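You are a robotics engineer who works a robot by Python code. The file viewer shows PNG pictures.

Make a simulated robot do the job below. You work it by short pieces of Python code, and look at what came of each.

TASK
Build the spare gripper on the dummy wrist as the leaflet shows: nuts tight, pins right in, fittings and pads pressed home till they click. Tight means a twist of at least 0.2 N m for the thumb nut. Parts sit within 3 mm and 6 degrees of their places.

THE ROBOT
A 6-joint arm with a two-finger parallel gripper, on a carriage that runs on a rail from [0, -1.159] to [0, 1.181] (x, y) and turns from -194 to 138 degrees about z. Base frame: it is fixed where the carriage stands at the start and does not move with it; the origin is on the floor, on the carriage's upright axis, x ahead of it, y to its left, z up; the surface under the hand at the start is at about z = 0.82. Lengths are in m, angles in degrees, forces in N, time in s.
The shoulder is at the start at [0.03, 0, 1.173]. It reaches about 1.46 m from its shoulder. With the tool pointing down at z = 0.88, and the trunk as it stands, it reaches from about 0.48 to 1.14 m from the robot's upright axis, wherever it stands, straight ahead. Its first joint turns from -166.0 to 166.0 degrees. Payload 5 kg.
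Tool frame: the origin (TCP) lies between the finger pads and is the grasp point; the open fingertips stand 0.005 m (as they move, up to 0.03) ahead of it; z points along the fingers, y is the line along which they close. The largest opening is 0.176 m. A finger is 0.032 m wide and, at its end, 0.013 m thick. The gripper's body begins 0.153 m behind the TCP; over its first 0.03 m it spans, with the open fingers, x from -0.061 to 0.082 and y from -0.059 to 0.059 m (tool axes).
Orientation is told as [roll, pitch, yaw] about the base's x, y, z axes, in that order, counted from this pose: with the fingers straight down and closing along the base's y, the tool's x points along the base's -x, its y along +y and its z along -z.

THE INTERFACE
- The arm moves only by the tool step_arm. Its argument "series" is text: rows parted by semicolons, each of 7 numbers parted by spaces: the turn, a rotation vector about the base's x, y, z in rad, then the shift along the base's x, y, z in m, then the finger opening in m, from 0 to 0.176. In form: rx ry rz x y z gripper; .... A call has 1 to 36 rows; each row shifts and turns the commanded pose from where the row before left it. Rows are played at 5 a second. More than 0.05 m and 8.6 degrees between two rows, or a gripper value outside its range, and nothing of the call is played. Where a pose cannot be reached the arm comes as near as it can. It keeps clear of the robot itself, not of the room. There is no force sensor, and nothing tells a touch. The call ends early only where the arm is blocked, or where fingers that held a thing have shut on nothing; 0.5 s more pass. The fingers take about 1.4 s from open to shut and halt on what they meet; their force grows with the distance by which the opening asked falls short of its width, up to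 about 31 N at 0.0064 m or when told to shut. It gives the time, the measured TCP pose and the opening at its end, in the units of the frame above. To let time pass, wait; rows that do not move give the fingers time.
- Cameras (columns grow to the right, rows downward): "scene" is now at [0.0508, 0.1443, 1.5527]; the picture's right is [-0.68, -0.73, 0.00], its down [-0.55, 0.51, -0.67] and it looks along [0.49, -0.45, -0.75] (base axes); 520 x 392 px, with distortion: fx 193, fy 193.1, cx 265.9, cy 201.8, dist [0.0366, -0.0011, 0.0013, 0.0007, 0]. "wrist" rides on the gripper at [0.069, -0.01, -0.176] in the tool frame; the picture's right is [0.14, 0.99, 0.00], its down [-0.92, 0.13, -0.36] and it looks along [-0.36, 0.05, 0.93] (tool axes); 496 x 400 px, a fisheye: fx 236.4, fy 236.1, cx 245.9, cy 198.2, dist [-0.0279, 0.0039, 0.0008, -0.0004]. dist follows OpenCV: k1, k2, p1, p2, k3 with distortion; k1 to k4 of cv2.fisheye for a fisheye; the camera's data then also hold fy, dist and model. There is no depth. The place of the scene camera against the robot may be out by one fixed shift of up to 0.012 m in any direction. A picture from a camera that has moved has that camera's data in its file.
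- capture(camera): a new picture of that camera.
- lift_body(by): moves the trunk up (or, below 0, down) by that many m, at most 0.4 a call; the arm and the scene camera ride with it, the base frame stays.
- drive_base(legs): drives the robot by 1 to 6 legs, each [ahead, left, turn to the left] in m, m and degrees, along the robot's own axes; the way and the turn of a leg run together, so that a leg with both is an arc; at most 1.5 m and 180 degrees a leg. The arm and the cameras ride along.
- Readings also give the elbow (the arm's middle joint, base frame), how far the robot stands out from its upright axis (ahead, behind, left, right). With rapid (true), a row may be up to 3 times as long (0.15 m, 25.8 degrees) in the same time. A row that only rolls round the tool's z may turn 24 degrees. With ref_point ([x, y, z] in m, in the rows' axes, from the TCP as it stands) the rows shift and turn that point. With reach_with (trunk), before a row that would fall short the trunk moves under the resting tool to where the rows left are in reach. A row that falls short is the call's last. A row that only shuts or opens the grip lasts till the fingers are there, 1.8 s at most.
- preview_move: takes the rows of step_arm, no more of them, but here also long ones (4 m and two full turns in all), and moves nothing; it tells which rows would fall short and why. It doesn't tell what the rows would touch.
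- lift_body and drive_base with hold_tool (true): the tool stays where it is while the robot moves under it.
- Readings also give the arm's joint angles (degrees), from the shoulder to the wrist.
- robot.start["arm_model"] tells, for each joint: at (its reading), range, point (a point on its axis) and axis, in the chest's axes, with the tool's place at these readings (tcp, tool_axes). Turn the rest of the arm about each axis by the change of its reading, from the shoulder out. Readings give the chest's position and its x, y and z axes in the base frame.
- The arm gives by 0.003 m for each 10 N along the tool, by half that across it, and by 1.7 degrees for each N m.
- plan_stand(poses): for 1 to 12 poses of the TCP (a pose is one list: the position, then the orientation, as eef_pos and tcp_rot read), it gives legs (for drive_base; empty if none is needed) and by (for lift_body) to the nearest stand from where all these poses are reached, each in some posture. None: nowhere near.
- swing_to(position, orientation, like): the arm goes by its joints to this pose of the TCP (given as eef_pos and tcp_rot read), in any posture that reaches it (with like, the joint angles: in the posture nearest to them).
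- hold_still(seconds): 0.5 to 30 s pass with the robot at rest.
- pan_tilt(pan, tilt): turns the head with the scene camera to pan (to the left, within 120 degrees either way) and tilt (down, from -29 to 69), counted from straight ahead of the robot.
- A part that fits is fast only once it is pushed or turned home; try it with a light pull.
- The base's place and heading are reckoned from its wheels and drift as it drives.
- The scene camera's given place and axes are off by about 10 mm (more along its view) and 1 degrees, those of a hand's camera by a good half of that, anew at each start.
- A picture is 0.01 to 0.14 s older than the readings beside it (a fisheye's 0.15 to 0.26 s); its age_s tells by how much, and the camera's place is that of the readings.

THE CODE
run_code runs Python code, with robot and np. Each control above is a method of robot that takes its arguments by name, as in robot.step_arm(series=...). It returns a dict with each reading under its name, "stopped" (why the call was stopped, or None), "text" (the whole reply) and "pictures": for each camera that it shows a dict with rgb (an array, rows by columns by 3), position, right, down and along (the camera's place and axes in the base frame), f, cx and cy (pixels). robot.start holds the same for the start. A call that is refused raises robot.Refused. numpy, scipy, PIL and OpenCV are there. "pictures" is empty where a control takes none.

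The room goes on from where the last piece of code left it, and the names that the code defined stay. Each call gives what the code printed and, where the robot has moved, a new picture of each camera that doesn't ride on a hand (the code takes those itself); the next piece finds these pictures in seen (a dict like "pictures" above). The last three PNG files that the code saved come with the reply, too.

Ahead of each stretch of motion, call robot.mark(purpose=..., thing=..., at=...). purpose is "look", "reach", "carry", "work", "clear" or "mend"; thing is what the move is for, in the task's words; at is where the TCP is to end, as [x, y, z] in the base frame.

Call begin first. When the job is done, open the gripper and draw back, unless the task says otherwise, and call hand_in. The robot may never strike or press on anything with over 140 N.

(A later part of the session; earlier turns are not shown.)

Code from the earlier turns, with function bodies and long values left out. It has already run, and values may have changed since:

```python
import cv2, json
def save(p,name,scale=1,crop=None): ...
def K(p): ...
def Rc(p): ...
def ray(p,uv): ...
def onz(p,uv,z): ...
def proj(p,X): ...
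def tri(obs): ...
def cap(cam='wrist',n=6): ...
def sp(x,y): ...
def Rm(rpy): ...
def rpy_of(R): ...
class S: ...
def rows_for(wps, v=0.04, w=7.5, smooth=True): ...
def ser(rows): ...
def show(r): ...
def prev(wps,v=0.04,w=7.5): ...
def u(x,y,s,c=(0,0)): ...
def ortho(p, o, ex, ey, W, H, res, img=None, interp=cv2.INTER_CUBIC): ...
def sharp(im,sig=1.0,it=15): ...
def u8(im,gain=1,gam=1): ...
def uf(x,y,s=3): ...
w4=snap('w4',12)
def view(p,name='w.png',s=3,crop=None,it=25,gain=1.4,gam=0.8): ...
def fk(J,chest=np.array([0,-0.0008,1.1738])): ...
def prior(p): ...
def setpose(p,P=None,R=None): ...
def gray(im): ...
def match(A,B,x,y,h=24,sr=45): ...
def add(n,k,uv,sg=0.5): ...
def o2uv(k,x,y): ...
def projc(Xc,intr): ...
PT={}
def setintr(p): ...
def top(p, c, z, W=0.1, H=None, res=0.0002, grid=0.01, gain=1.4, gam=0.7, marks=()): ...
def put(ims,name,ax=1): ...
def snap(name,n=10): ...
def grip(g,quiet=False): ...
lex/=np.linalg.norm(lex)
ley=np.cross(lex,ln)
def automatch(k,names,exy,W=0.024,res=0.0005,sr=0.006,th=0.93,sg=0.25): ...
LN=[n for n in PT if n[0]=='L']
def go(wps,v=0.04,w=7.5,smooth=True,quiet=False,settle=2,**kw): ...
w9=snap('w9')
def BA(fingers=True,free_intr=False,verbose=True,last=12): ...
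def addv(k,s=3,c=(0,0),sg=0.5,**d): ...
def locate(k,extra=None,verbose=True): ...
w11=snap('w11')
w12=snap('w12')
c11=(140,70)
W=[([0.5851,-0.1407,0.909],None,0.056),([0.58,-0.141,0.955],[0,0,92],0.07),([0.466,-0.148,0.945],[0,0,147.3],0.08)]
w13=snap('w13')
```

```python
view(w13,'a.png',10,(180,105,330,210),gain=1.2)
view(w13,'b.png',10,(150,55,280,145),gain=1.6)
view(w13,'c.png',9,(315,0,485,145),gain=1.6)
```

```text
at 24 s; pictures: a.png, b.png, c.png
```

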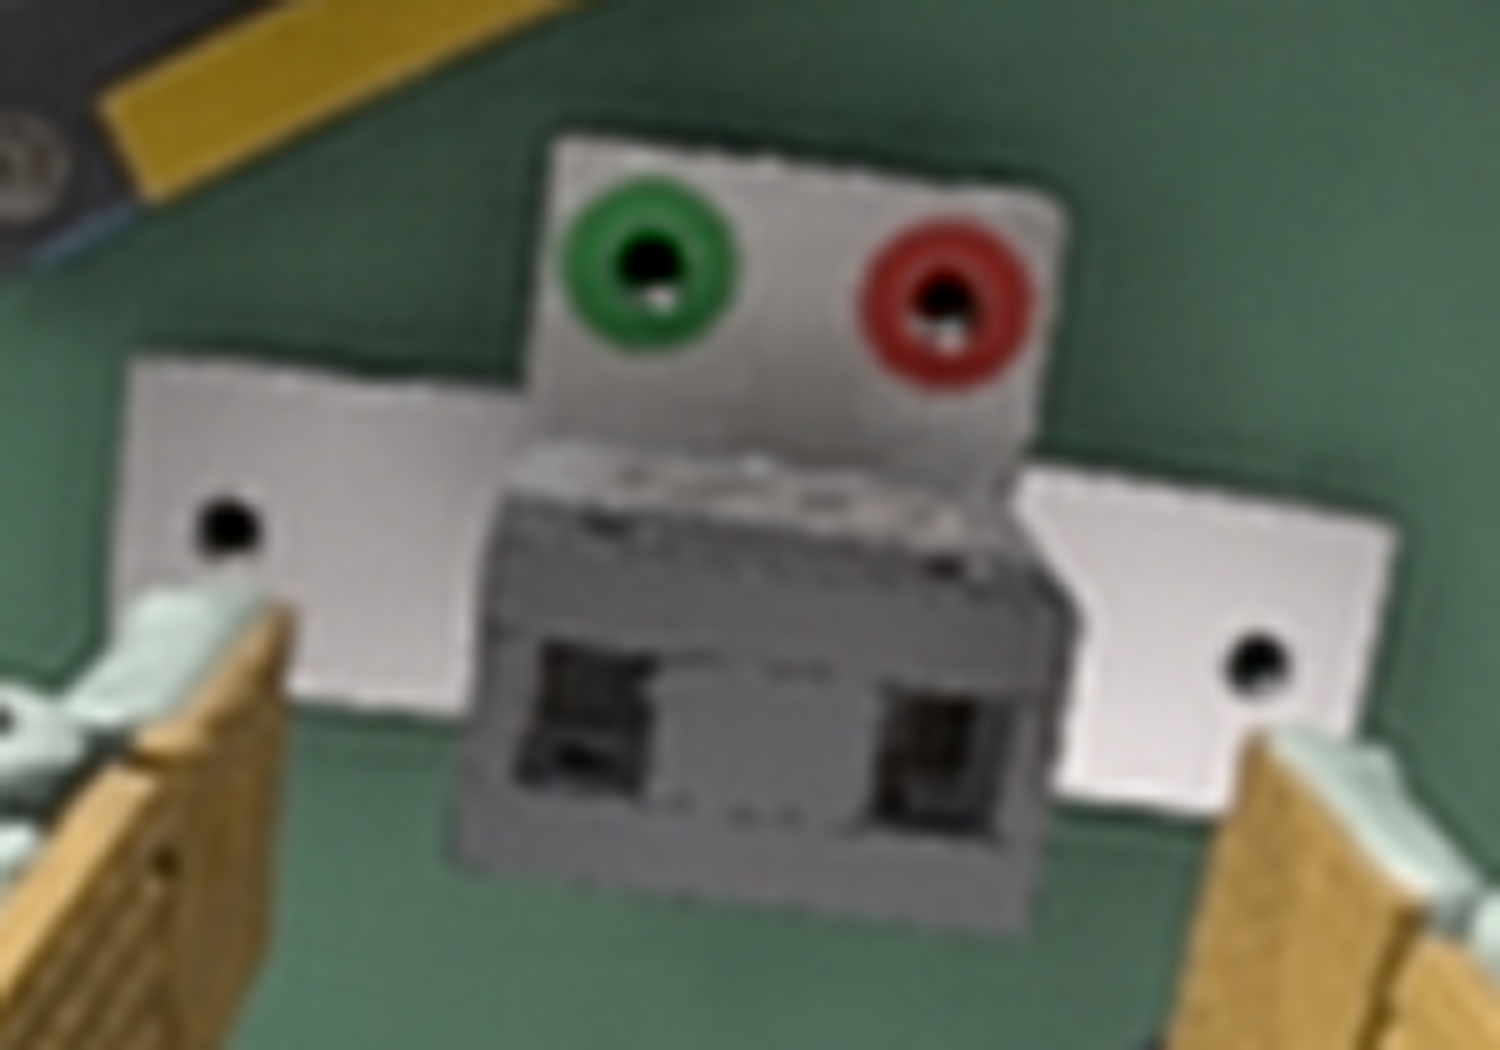

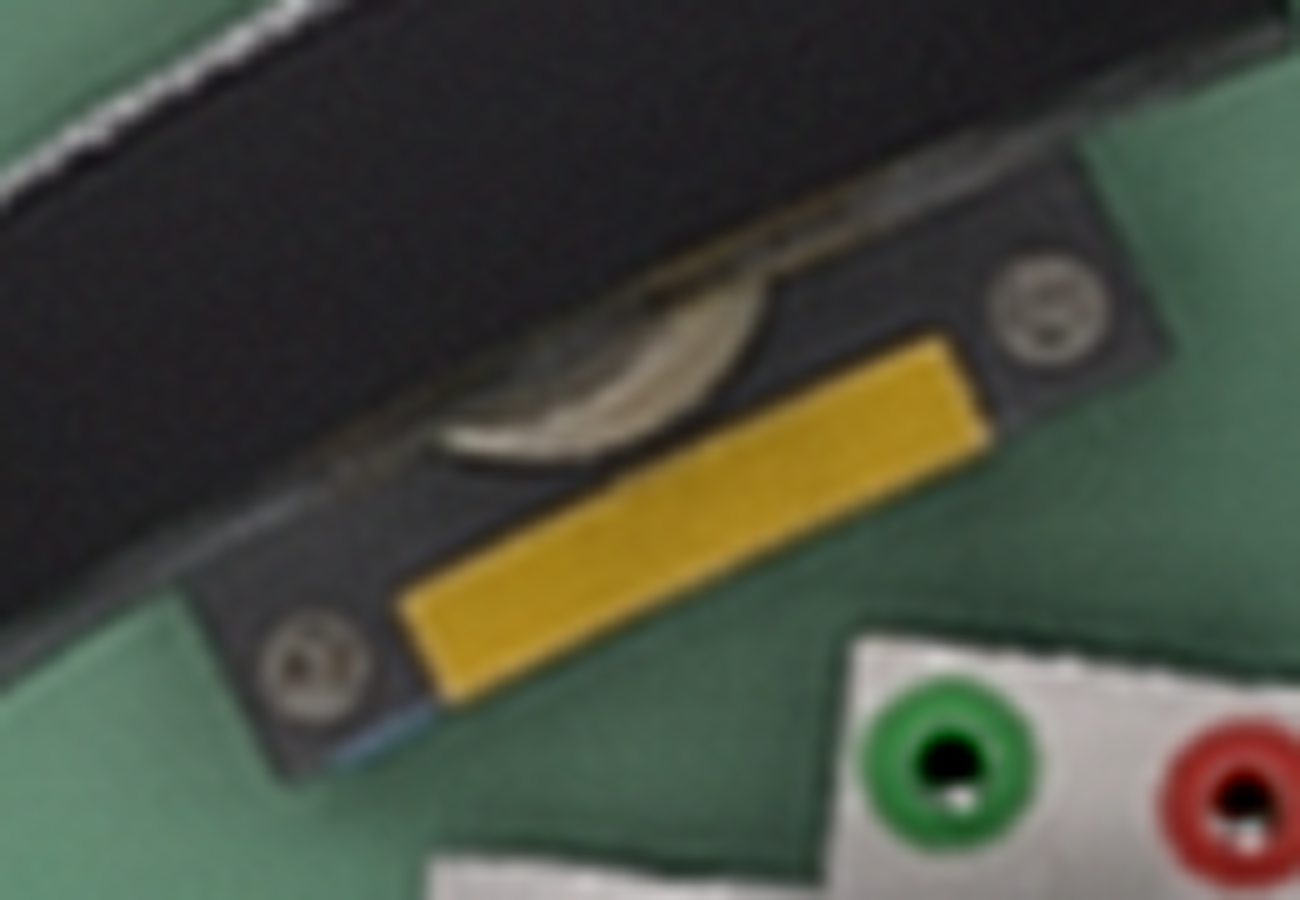

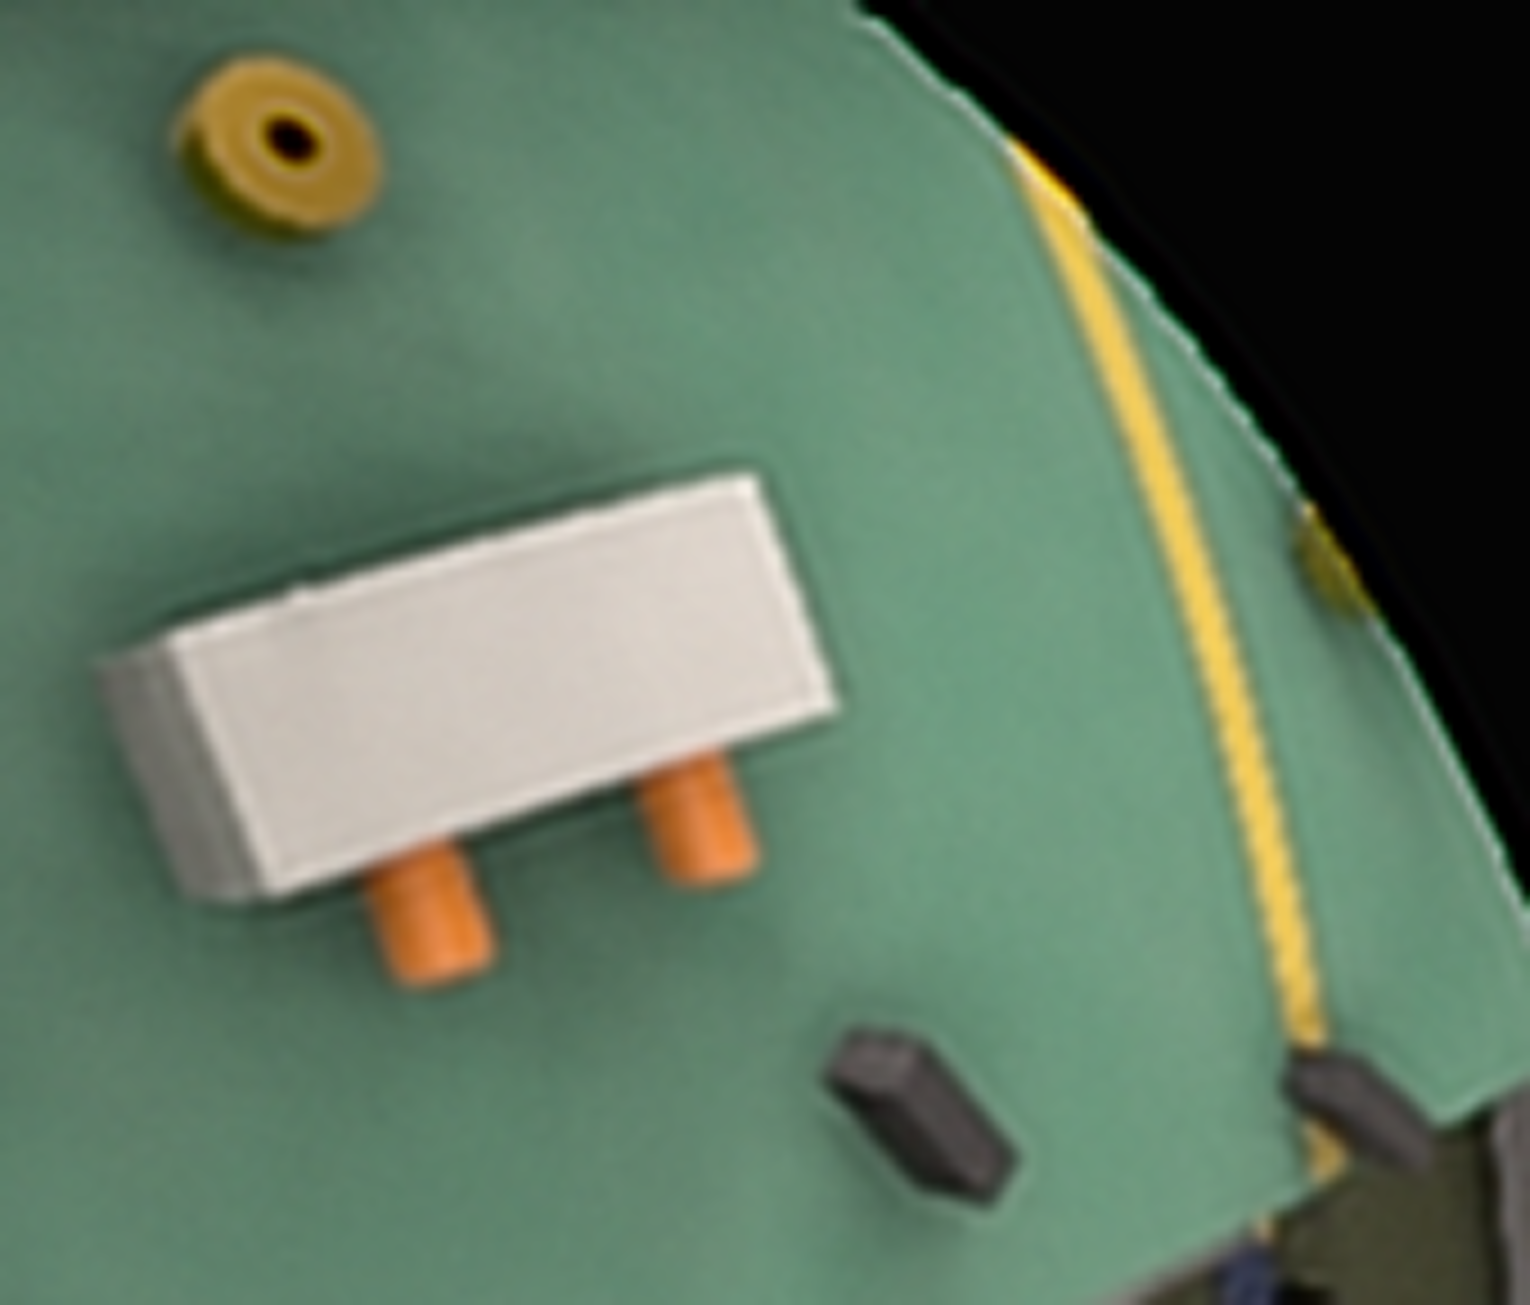

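```python
addv('w13',10,(180,105),0.3,greenport=(650,265),redport=(946,304))
addv('w13',10,(180,105),0.5,pc2=(555,132),pc1=(1072,198),bc4=(128,352),bc1=(1398,523),t3=(450,868),t2=(1028,940),bodyhole=(1259,668))
addv('w13',10,(150,55),0.3,s3=(313,666),s4=(1048,310),y1=(391,600),y2=(945,331),y3=(998,438),y4=(450,708))
addv('w13',9,(315,0),0.4,nut1=(291,141),k1=(168,635),k2=(756,470),k3=(840,711),k4=(272,897))
addv('w1',10,(330,90),0.4,s4=(435,920),s3=(815,1000),y3=(505,864),y2=(482,952),y4=(795,925),y1=(770,1010),k4=(120,550),k1=(70,785))
addv('w1',2.5,k2=(680,391),k3=(686,330))
addv('w12',3,s2=(683,373),y3=(902,440))
addv('w11',5,c11,s2=(446,264),y3=(784,364))
BA(last=6)
print({k:v for k,v in PT.items() if k[0]!='L'})
def plan(p,c,yaw,W,H,res=0.000125,grid=0.005,gain=1.3,gam=0.7,ex=None,ey=None,lab=2):
    # view in a local frame centred on c; image up = local +x (yaw), right = local -y. labels: offsets right / up in mm
    a=np.radians(yaw)
    if ex is None: ex=[np.sin(a),-np.cos(a),0]; ey=[-np.cos(a),-np.sin(a),0]
    im=u8(ortho(p,c,ex,ey,W,H,res,p['sh']),gain,gam);ny,nx=im.shape[:2];ov=im.copy()
    I=np.arange(-int(W/2/grid),int(W/2/grid)+1);J=np.arange(-int(H/2/grid),int(H/2/grid)+1)
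    for i in I: x=int(round(nx/2+i*grid/res));cv2.line(ov,(x,0),(x,ny),(255,255,0) if i else (255,0,255),1)
    for j in J: y=int(round(ny/2-j*grid/res));cv2.line(ov,(0,y),(nx,y),(255,255,0) if j else (255,0,255),1)
    im=cv2.addWeighted(im,.7,ov,.3,0)
    for i in I:
        if i%lab==0: cv2.putText(im,'%g'%round(i*grid*1000,1),(int(nx/2+i*grid/res)-8,12),0,.38,(255,255,0),1,cv2.LINE_AA)
    for j in J:
        if j%lab==0: cv2.putText(im,'%g'%round(j*grid*1000,1),(2,int(ny/2-j*grid/res)+4),0,.38,(255,255,0),1,cv2.LINE_AA)
    return im
put([plan(w13,(0.466,-0.148,z),-32.7,0.17,0.05) for z in (0.827,0.8865)]+[plan(w13,(0.466+0.039*np.cos(.5707),-0.148-0.039*np.sin(.5707),0.835),-32.7,0.17,0.04)],'a.png',0)
put([plan(p,(0.466,-0.148,0.8865),-32.7,0.07,0.045) for p in (w9,w11,w12)],'b.png',1)
```

```text
cost 97.8 rms 0.169 mount [-4.13 -4.03 17.37  0.57 -0.64  0.43] sd [0.44 0.37 1.03 0.08 0.07 0.09] intr [-0. -0. -0. -0.] fing [-0.51  0.1  30.42  4.84] [0.06, 0.176]
w8 [ 0.54  0.1  -0.62 -0.03  0.02  0.02]
w9 [ 0.48 -0.44  0.24  0.17 -0.33 -0.16]
w10 [-0.51  0.25  1.63  0.04 -0.13  0.05]
w11 [-0.36 -0.17 -0.45 -0.01  0.13 -0.01]
w12 [-0.16  0.11 -0.11 -0.12  0.03  0.12]
w13 [ 0.06 -0.22 -0.09 -0.01  0.    0.01]
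finger res [[-0.2, -0.3], [0.3, 0.3], [-0.6, 0.7], [-0.4, 0.1], [0.2, 0.2], [-0.9, 0.5], [0.9, -0.2], [-0.2, -1.0]]
bad [('t2', 'w4', array([-0.2, -1.2])), ('t2', 'w1', array([ 1.2, -0.2]))]
{'nut1': array([ 0.5988, -0.3334,  0.8346]), 'nut2': array([ 0.5011, -0.5502,  0.8326]), 'hole1': array([ 0.6759, -0.4645,  0.8421]), 'hole2': array([ 0.6759, -0.4194,  0.8418]), 'bodyhole': array([ 0.432 , -0.2021,  0.8259]), 'redport': array([ 0.49  , -0.1831,  0.8351]), 'hL': array([ 0.7003, -0.0741,  0.8268]), 'hR': array([ 0.6819, -0.2012,  0.829 ]), 's1': array([ 0.6186, -0.0906,  0.8249]), 's2': array([ 0.6188, -0.187 ,  0.8254]), 'greenport': array([ 0.5079, -0.1545,  0.8345]), 'studR': array([ 0.5852, -0.2032,  0.9097]), 'studL': array([ 0.5864, -0.0761,  0.9109]), 'bc1': array([ 0.4413, -0.2259,  0.8246]), 'bc2': array([ 0.4072, -0.2038,  0.8271]), 'pc1': array([ 0.4953, -0.2016,  0.8363]), 'pc2': array([ 0.5266, -0.1508,  0.8347]), 't1': array([ 0.4639, -0.1801,  0.8859]), 't2': array([ 0.4359, -0.1634,  0.8872]), 't3': array([ 0.4673, -0.1151,  0.8873]), 't4': array([ 0.4956, -0.1326,  0.8878]), 'bc4': array([ 0.5252, -0.092 ,  0.8244]), 's3': array([ 0.5526, -0.0896,  0.8231]), 's4': array([ 0.552 , -0.187 ,  0.8254]), 'y1': array([ 0.5552, -0.1026,  0.8254]), 'y2': array([ 0.5548, -0.1753,  0.8258]), 'y3': array([ 0.5403, -0.1751,  0.8249]), 'y4': array([ 0.5396, -0.103 ,  0.8253]), 'k1': array([ 0.5356, -0.2739,  0.8514]), 'k2': array([ 0.5352, -0.374 ,  0.851 ]), 'k3': array([ 0.4995, -0.3756,  0.8482]), 'k4': array([ 0.4999, -0.2736,  0.8505])}
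at 24 s; pictures: a.png, b.png
```

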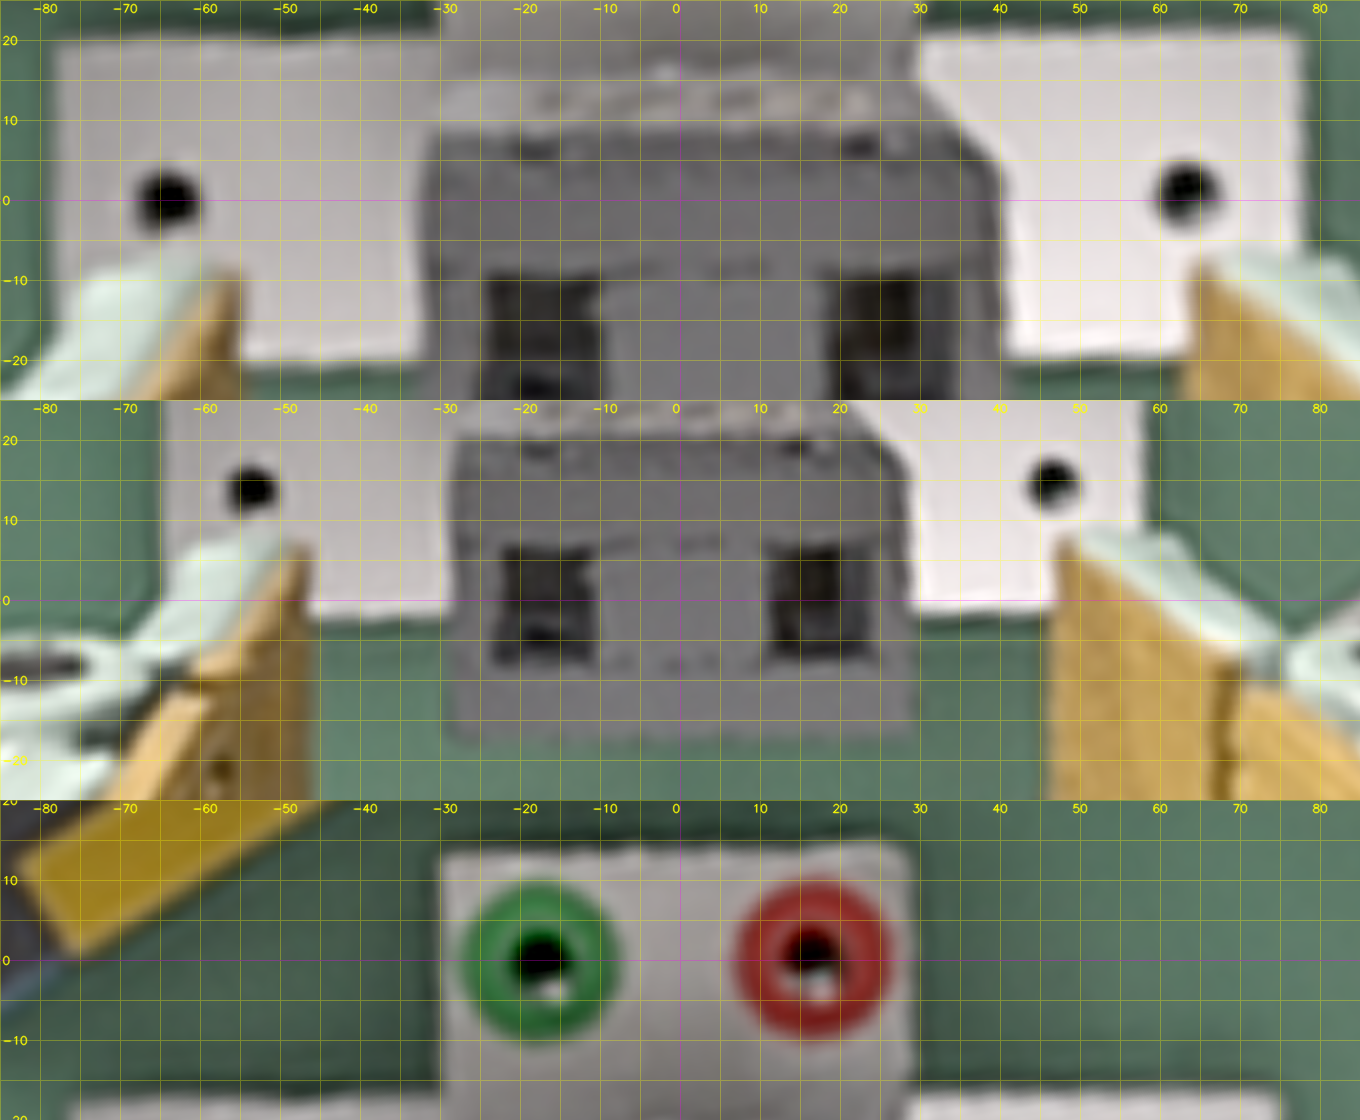

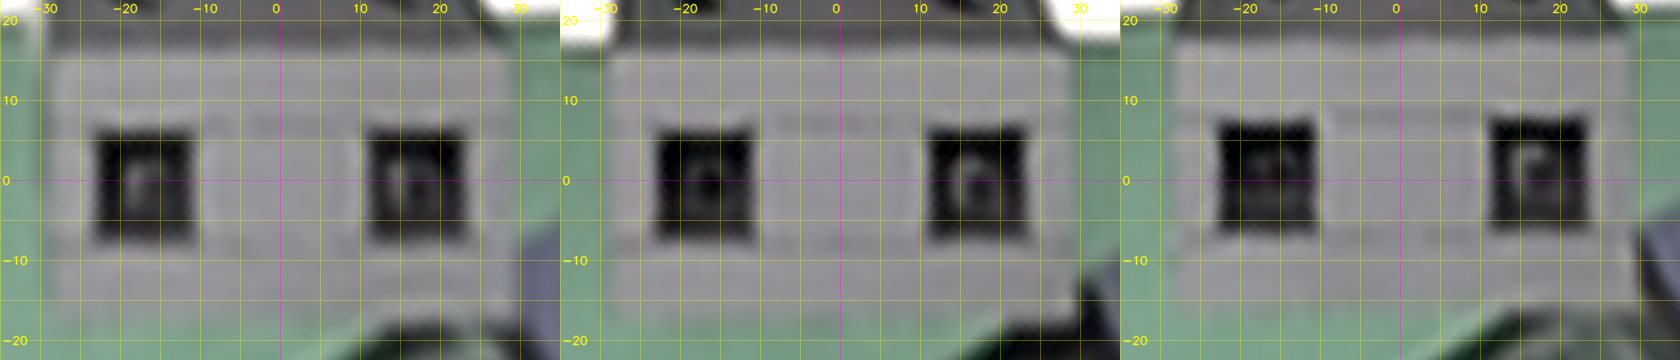

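```python
r=go([([0.4655,-0.1486,0.93],[0,0,147.4],0.076),([0.4655,-0.1486,0.896],None,0.074)],v=0.02)
w14=snap('w14'); print(w14['P3'])
put([plan(w14,(0.466,-0.148,z),-32.7,0.17,0.06) for z in (0.826,0.8865)],'a.png',0)
```

```text
t 25.1 pos [0.4667, -0.148, 0.8961] rot [-0.2, 0.1, 147.3] gap 0.0747 err_mm [1.2 0.6 0.1] stopped None J [18.8, 32.6, 0.0, 144.1, 2.8, 3.2, -169.0]
[[ 0.4667 -0.148   0.8961]
 [ 0.4666 -0.1486  0.8972]
 [ 0.4663 -0.1484  0.8968]]
at 25 s; pictures: scene, a.png
```

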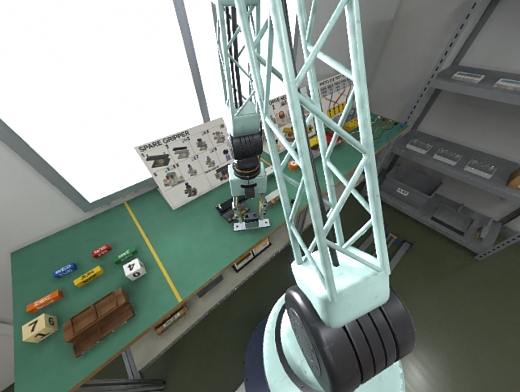

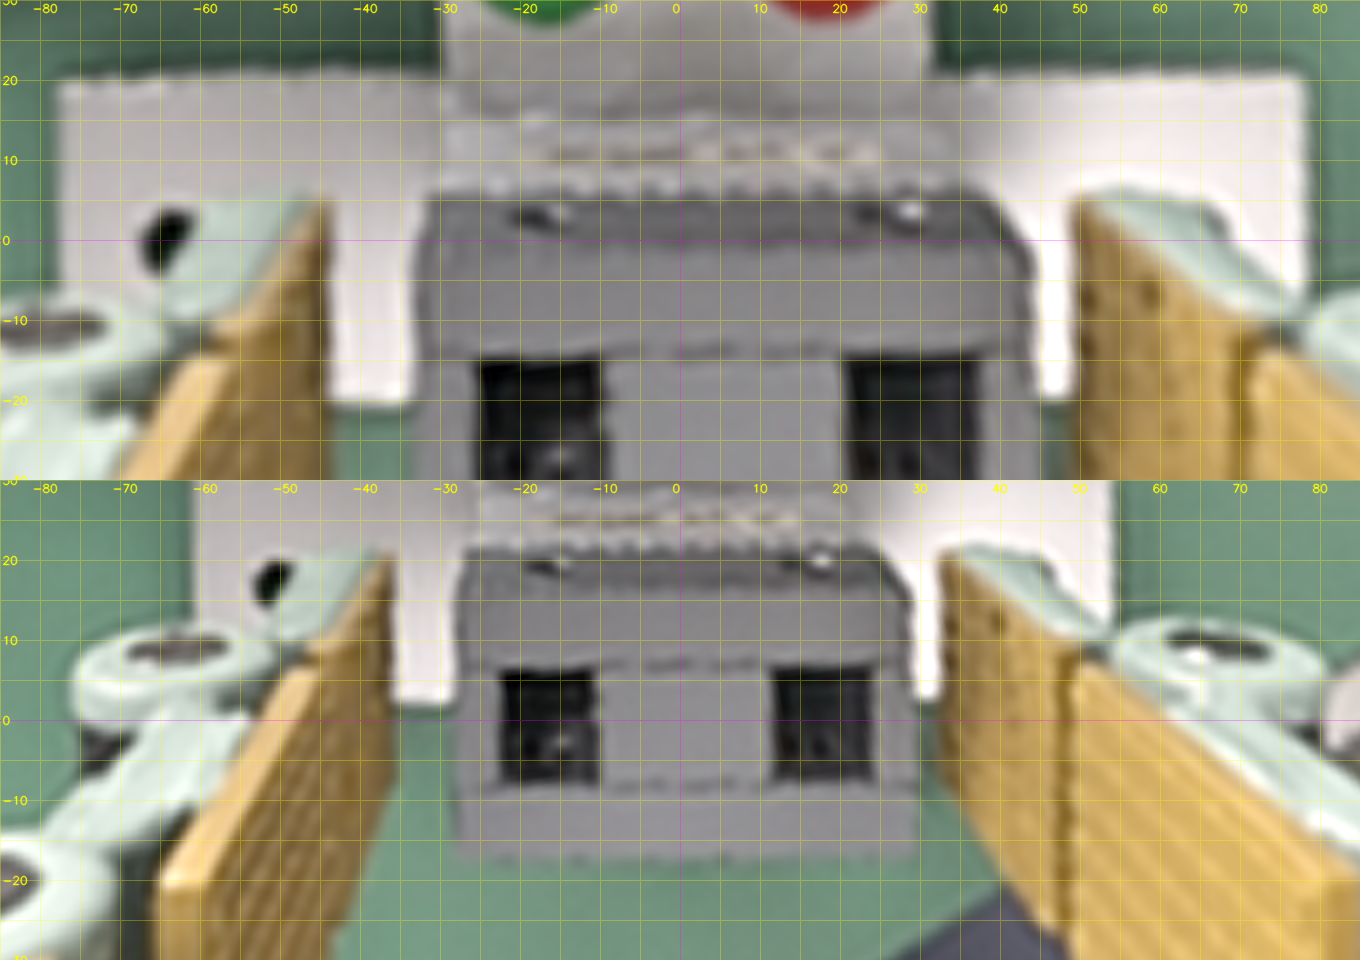

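```python
grip(0.046)
w15=snap('w15')
robot.mark(purpose='carry',thing='gripper body',at=[0.5856,-0.14,0.962])
r=go([([0.4655,-0.1486,0.925],None,None),([0.48,-0.147,1.005],[0,0,70],None),([0.5853,-0.1402,1.003],[0,0,-0.4],None),([0.5853,-0.1402,0.994],None,None)],v=0.02,w=8)
w16=snap('w16'); print(automatch('w16',LN,(lex,ley))); locate('w16'); view(w16)
```

```text
t 25.8 pos [0.4666, -0.148, 0.8962] rot [-0.2, 0.1, 147.3] gap 0.0579 err_mm [1.1 0.6 0.2] stopped None J [18.8, 32.6, 0.0, 144.1, 2.7, 3.2, -169.0]
t 30.9 pos [0.5868, -0.1389, 0.9942] rot [-0.2, -0.3, -0.1] gap 0.0579 err_mm [1.5 1.3 0.2] stopped None J [14.0, 26.6, 0.0, 128.3, 0.0, 24.8, -14.1]
['L4', 'L5', 'L6', 'L11', 'L12', 'L13', 'L16', 'L18', 'L19', 'L20', 'L24', 'L27', 'L30', 'L31', 'L32', 'L33', 'L34', 'L38', 'L39', 'L40']
w16 20 pts d [ 0.69  1.02  0.37  0.09 -0.09  0.08] rms 0.13 P [ 0.5871 -0.1381  0.9948] P-cmd [1.8 2.1 0.8] rpy [-0.07 -0.39  0.09]
at 31 s; pictures: scene, w.png
```

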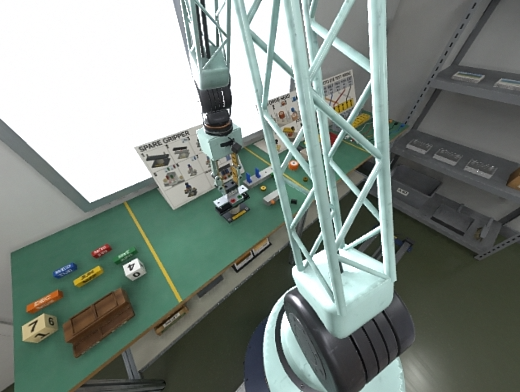

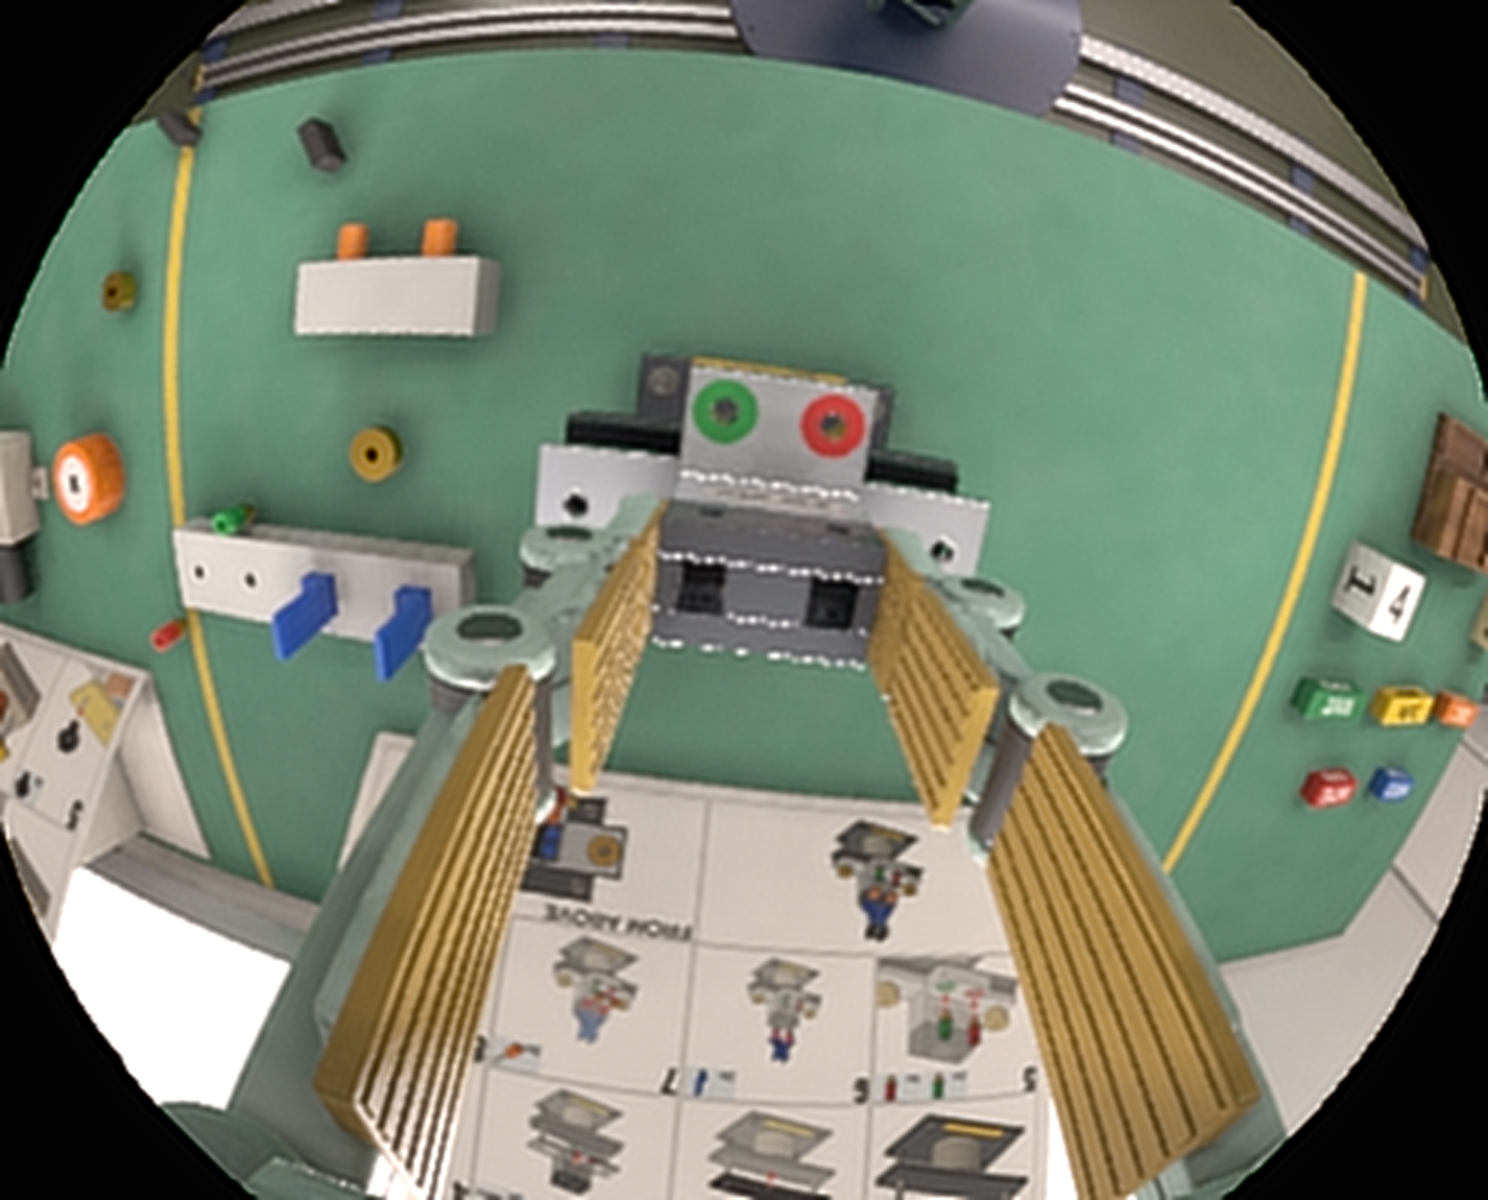

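```python
addv('w16',3,s4=(663,380),nut1=(372,455),k3=(300,265),k2=(295,333),k4=(482,258),k1=(474,338),hole1=(199,572),hole2=(250,580),nut2=(112,292),y3=(693,357))
BA(last=3); p=w16; print(p['P'],rpy_of(p['R']),PT['studR'],PT['studL'])
zf=p['P'][2]-(0.8967-0.826)
sc=np.array([0.5857,-0.1395]); 
put([plan(p,(*sc,zf),-0.5,0.18,0.07,gain=1.1),plan(p,(*sc,0.878),-0.5,0.18,0.07,gain=1.5,gam=0.5),plan(w12,(*sc,0.91),-0.5,0.18,0.04,gain=1.1)],'a.png',0)
put([plan(w13,(*sc,0.91),-0.5,0.18,0.04,gain=1.3),plan(w13,(*sc,0.886),-0.5,0.18,0.07,gain=1.5,gam=0.5),plan(w4,(*sc,0.878),-0.5,0.18,0.07,gain=1.1)],'b.png',0)
```

```text
cost 115.3 rms 0.179 mount [-3.99 -3.91 17.18  0.56 -0.65  0.43] sd [0.38 0.33 0.99 0.06 0.06 0.09] intr [-0. -0. -0. -0.] fing [-0.49  0.14 30.45  4.83] [0.06, 0.176]
w12 [-0.22  0.03 -0.15 -0.14  0.04  0.1 ]
w13 [ 0.02 -0.18 -0.35  0.01  0.01  0.06]
w16 [ 0.21  0.75  0.74  0.06 -0.04  0.03]
finger res [[-0.3, -0.3], [0.2, 0.4], [-0.9, 0.7], [-0.6, 0.1], [-0.0, 0.2], [-1.1, 0.5], [0.7, -0.2], [-0.4, -1.0]]
bad [('t2', 'w4', array([-0.2, -1.2])), ('t2', 'w1', array([ 1.2, -0.2]))]
[ 0.5867 -0.1384  0.9952] [-0.0996 -0.3381  0.0364] [ 0.585  -0.2033  0.9099] [ 0.5863 -0.0764  0.9112]
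at 31 s; pictures: a.png, b.png
```

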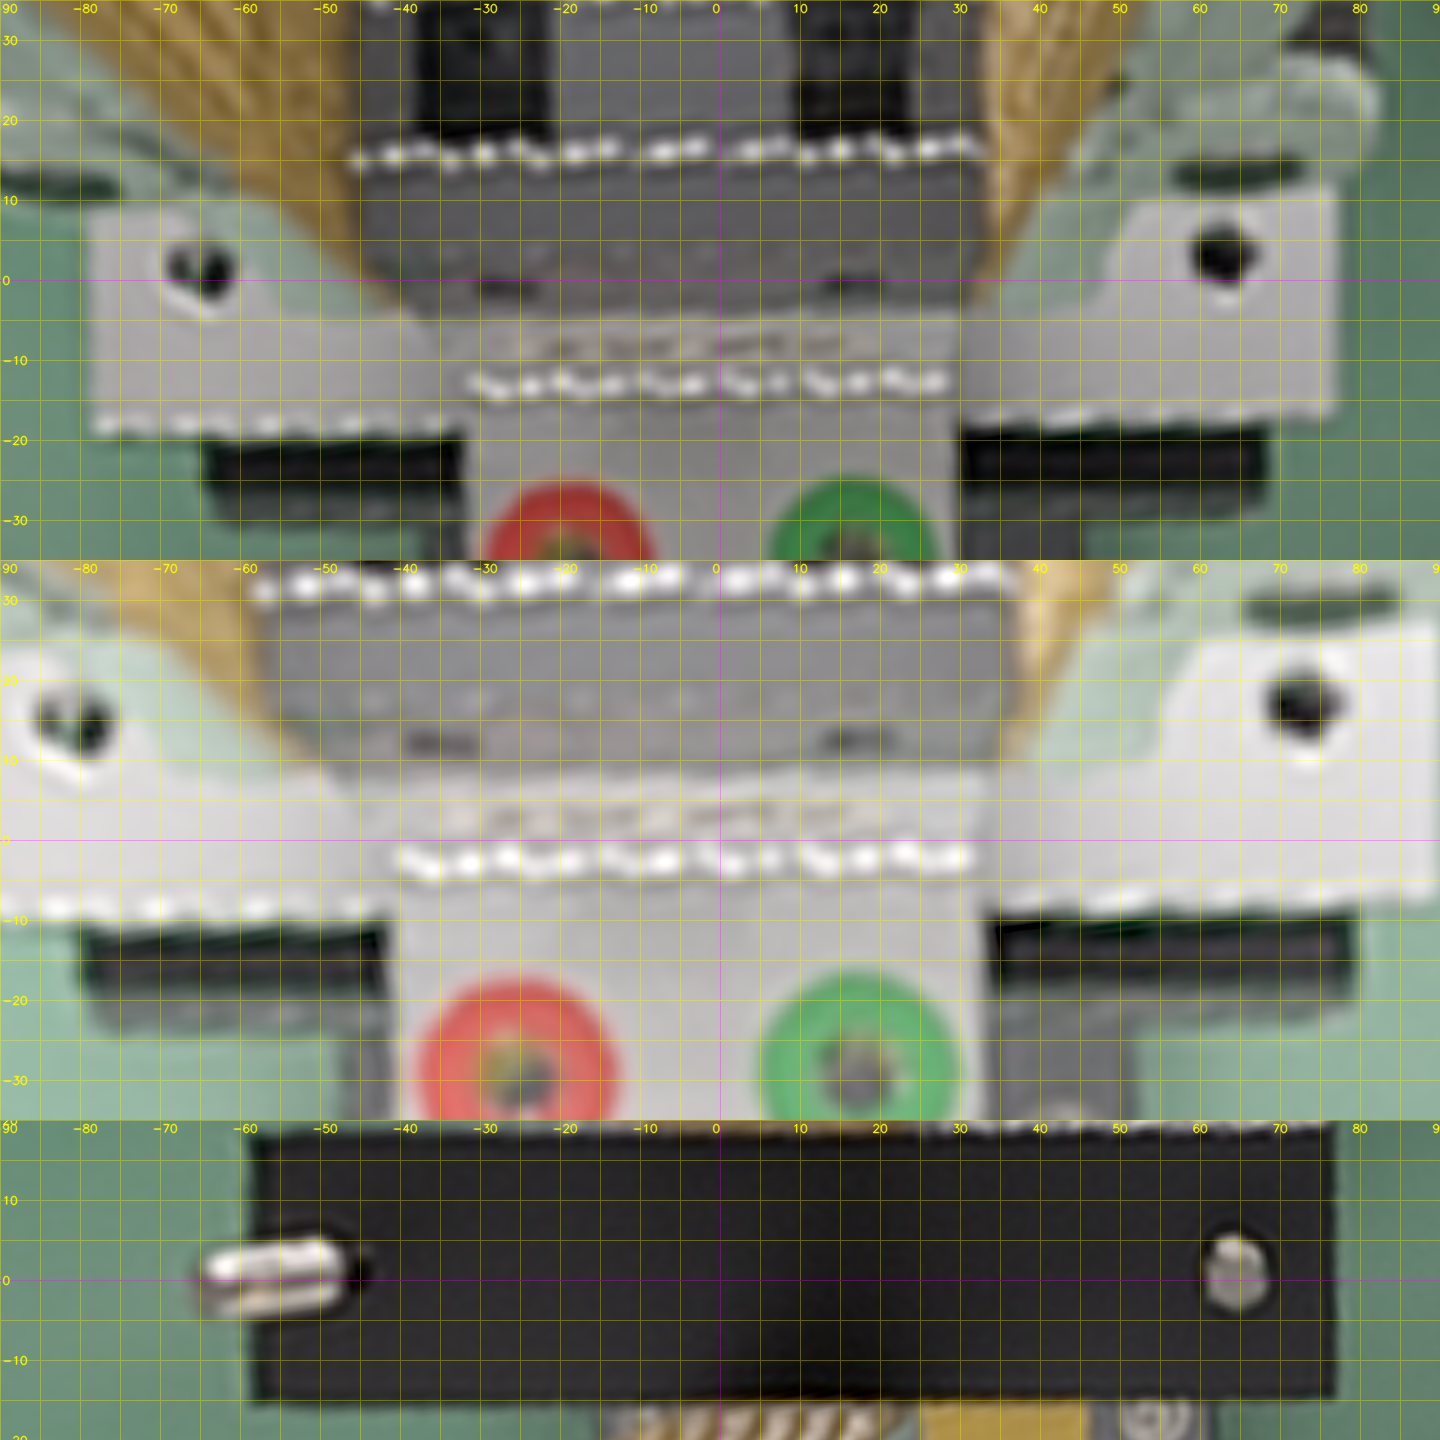

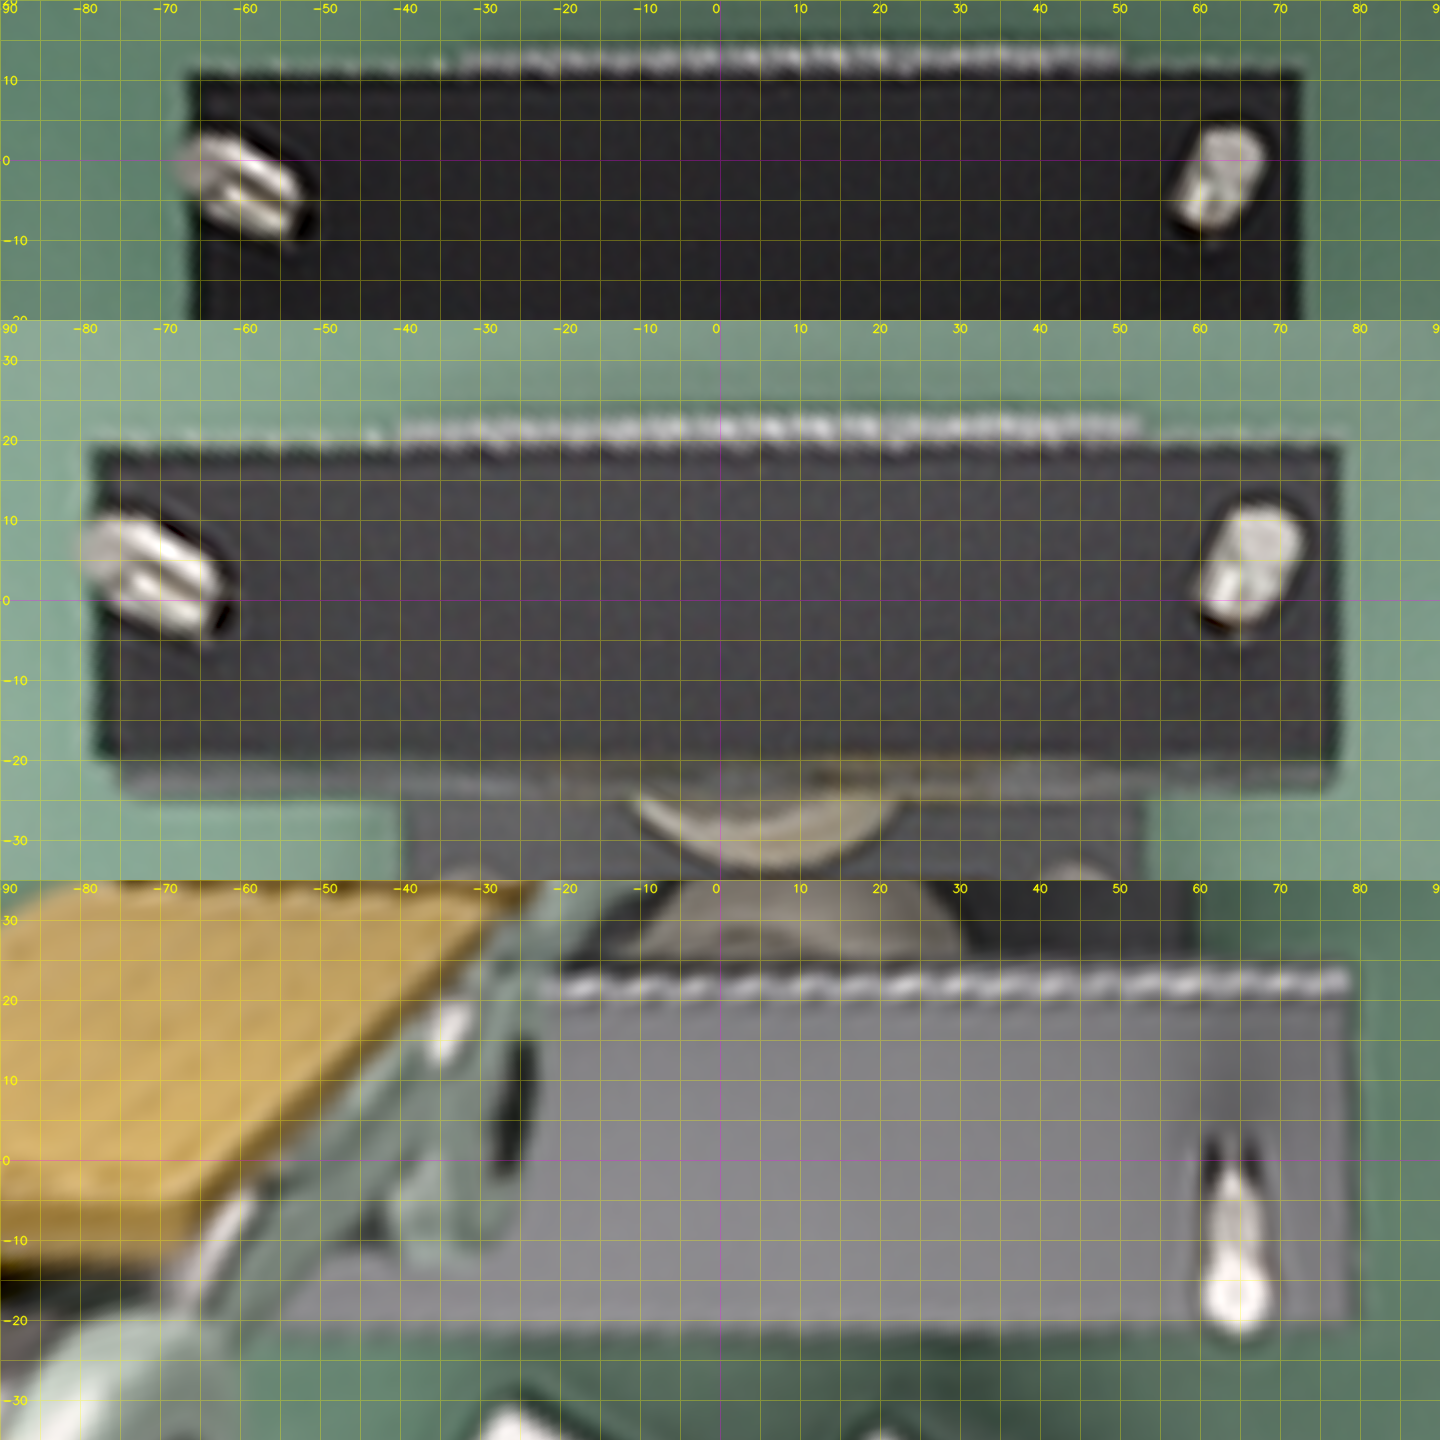

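```python
HN=['s1','s2','s3','s4','y1','y2','y3','y4','hole1','hole2']
def look(k,hn=None):
    p=snap(k); a=automatch(k,LN,(lex,ley)); b=automatch(k,HN if hn is None else hn,(np.array([0,-1.,0]),np.array([-1.,0,0])),W=0.016,sr=0.004,th=0.9,sg=0.35); print(b); locate(k); return p
r=go([([0.5833,-0.1412,0.989],[0,0,-0.55],None)],v=0.004)
p=look('w17'); zf=p['P'][2]-(0.8967-0.826)
put([plan(p,(*sc,zf),0,0.18,0.06,gain=1.1),plan(p,(*sc,0.878),0,0.18,0.07,gain=1.5,gam=0.5)],'a.png',0)
```

```text
t 31.7 pos [0.5835, -0.1392, 0.9907] rot [-0.1, -0.2, -0.5] gap 0.0579 err_mm [0.2 2.  1.7] stopped None J [14.1, 26.8, 0.0, 128.7, 0.1, 24.2, -13.7]
['s4', 'y3', 'hole1', 'hole2']
w17 23 pts d [ 0.57  0.29 -0.77  0.01  0.02  0.01] rms 0.1 P [ 0.5838 -0.1388  0.9898] P-cmd [0.5 2.4 0.8] rpy [-0.04 -0.27 -0.5 ]
at 32 s; pictures: scene, a.png
```

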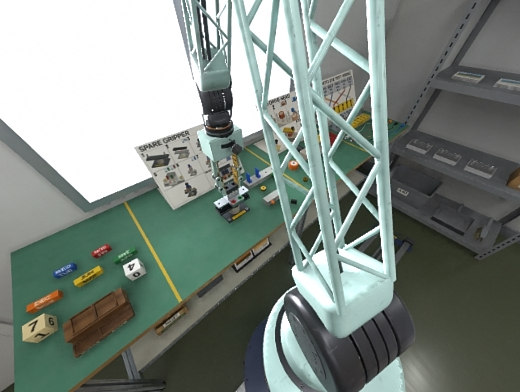

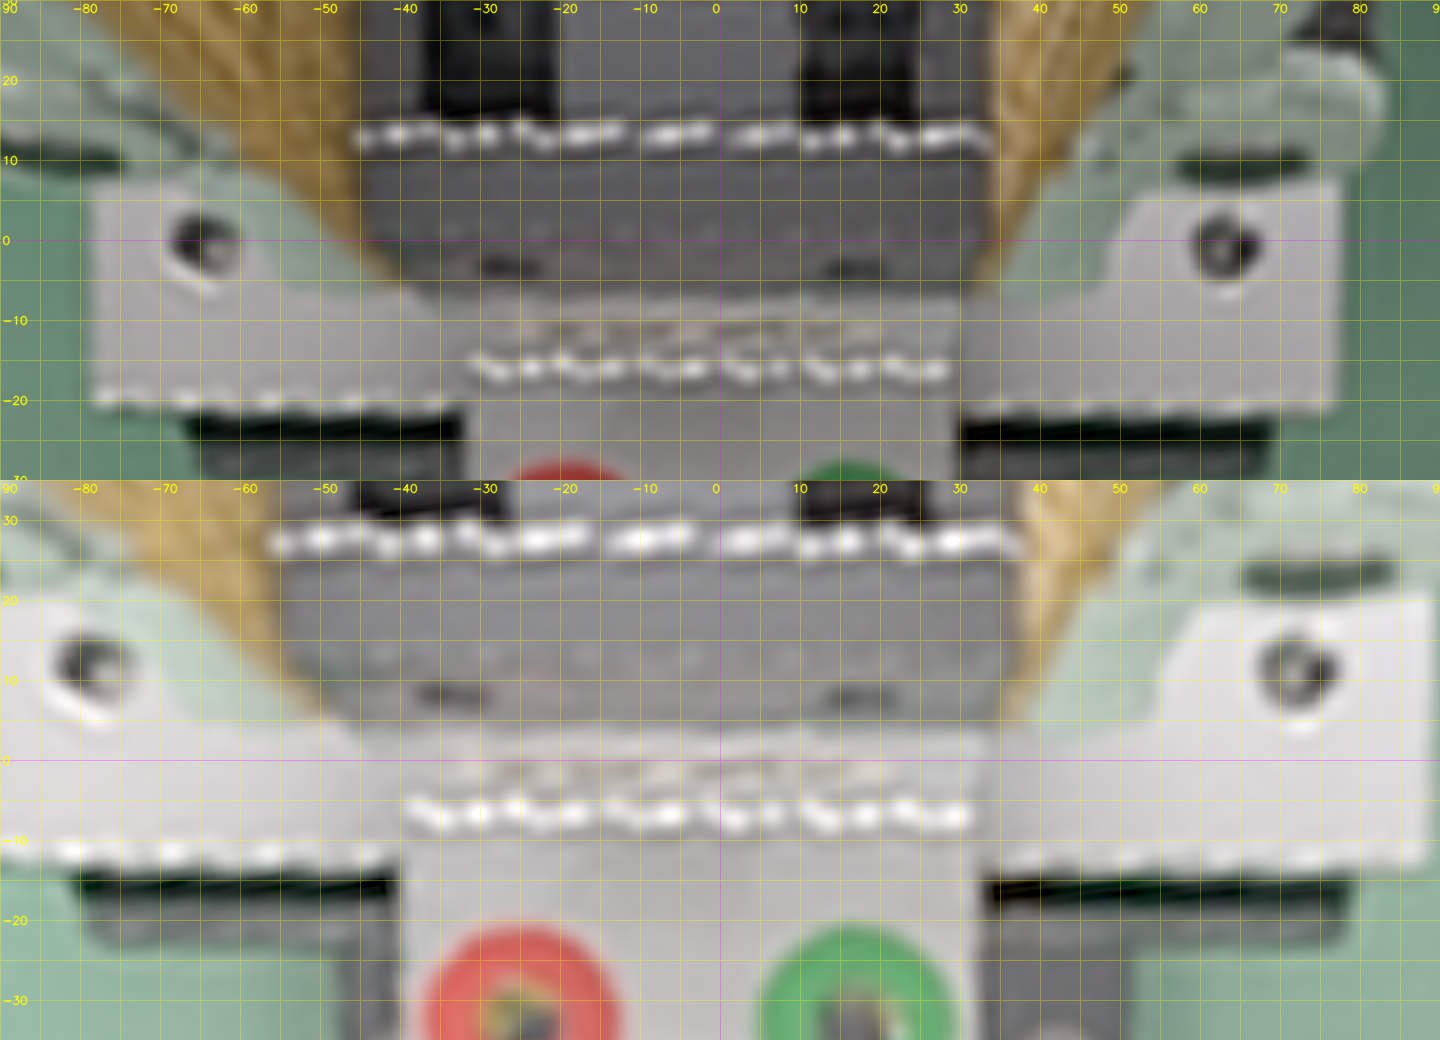

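```python
r=go([([0.5840,-0.1417,0.987],[0,0,-0.35],None),([0.5840,-0.1417,0.979],None,None)],v=0.0025)
p=look('w18'); zf=p['P'][2]-(0.8967-0.826)
put([plan(p,(*sc,zf),0,0.18,0.11,gain=1.1)],'a.png',0)
```

```text
t 33.4 pos [0.5852, -0.1399, 0.9788] rot [-0.1, -0.1, -0.4] gap 0.0579 err_mm [ 1.2  1.8 -0.2] stopped None J [14.2, 27.9, 0.0, 128.8, 0.1, 23.2, -13.9]
['s4', 'y3', 'hole1', 'hole2']
w18 24 pts d [ 0.37  0.63 -0.48  0.08  0.02 -0.04] rms 0.12 P [ 0.585  -0.1398  0.9788] P-cmd [ 1.   1.9 -0.2] rpy [ 0.04 -0.12 -0.41]
at 33 s; pictures: scene, a.png
```

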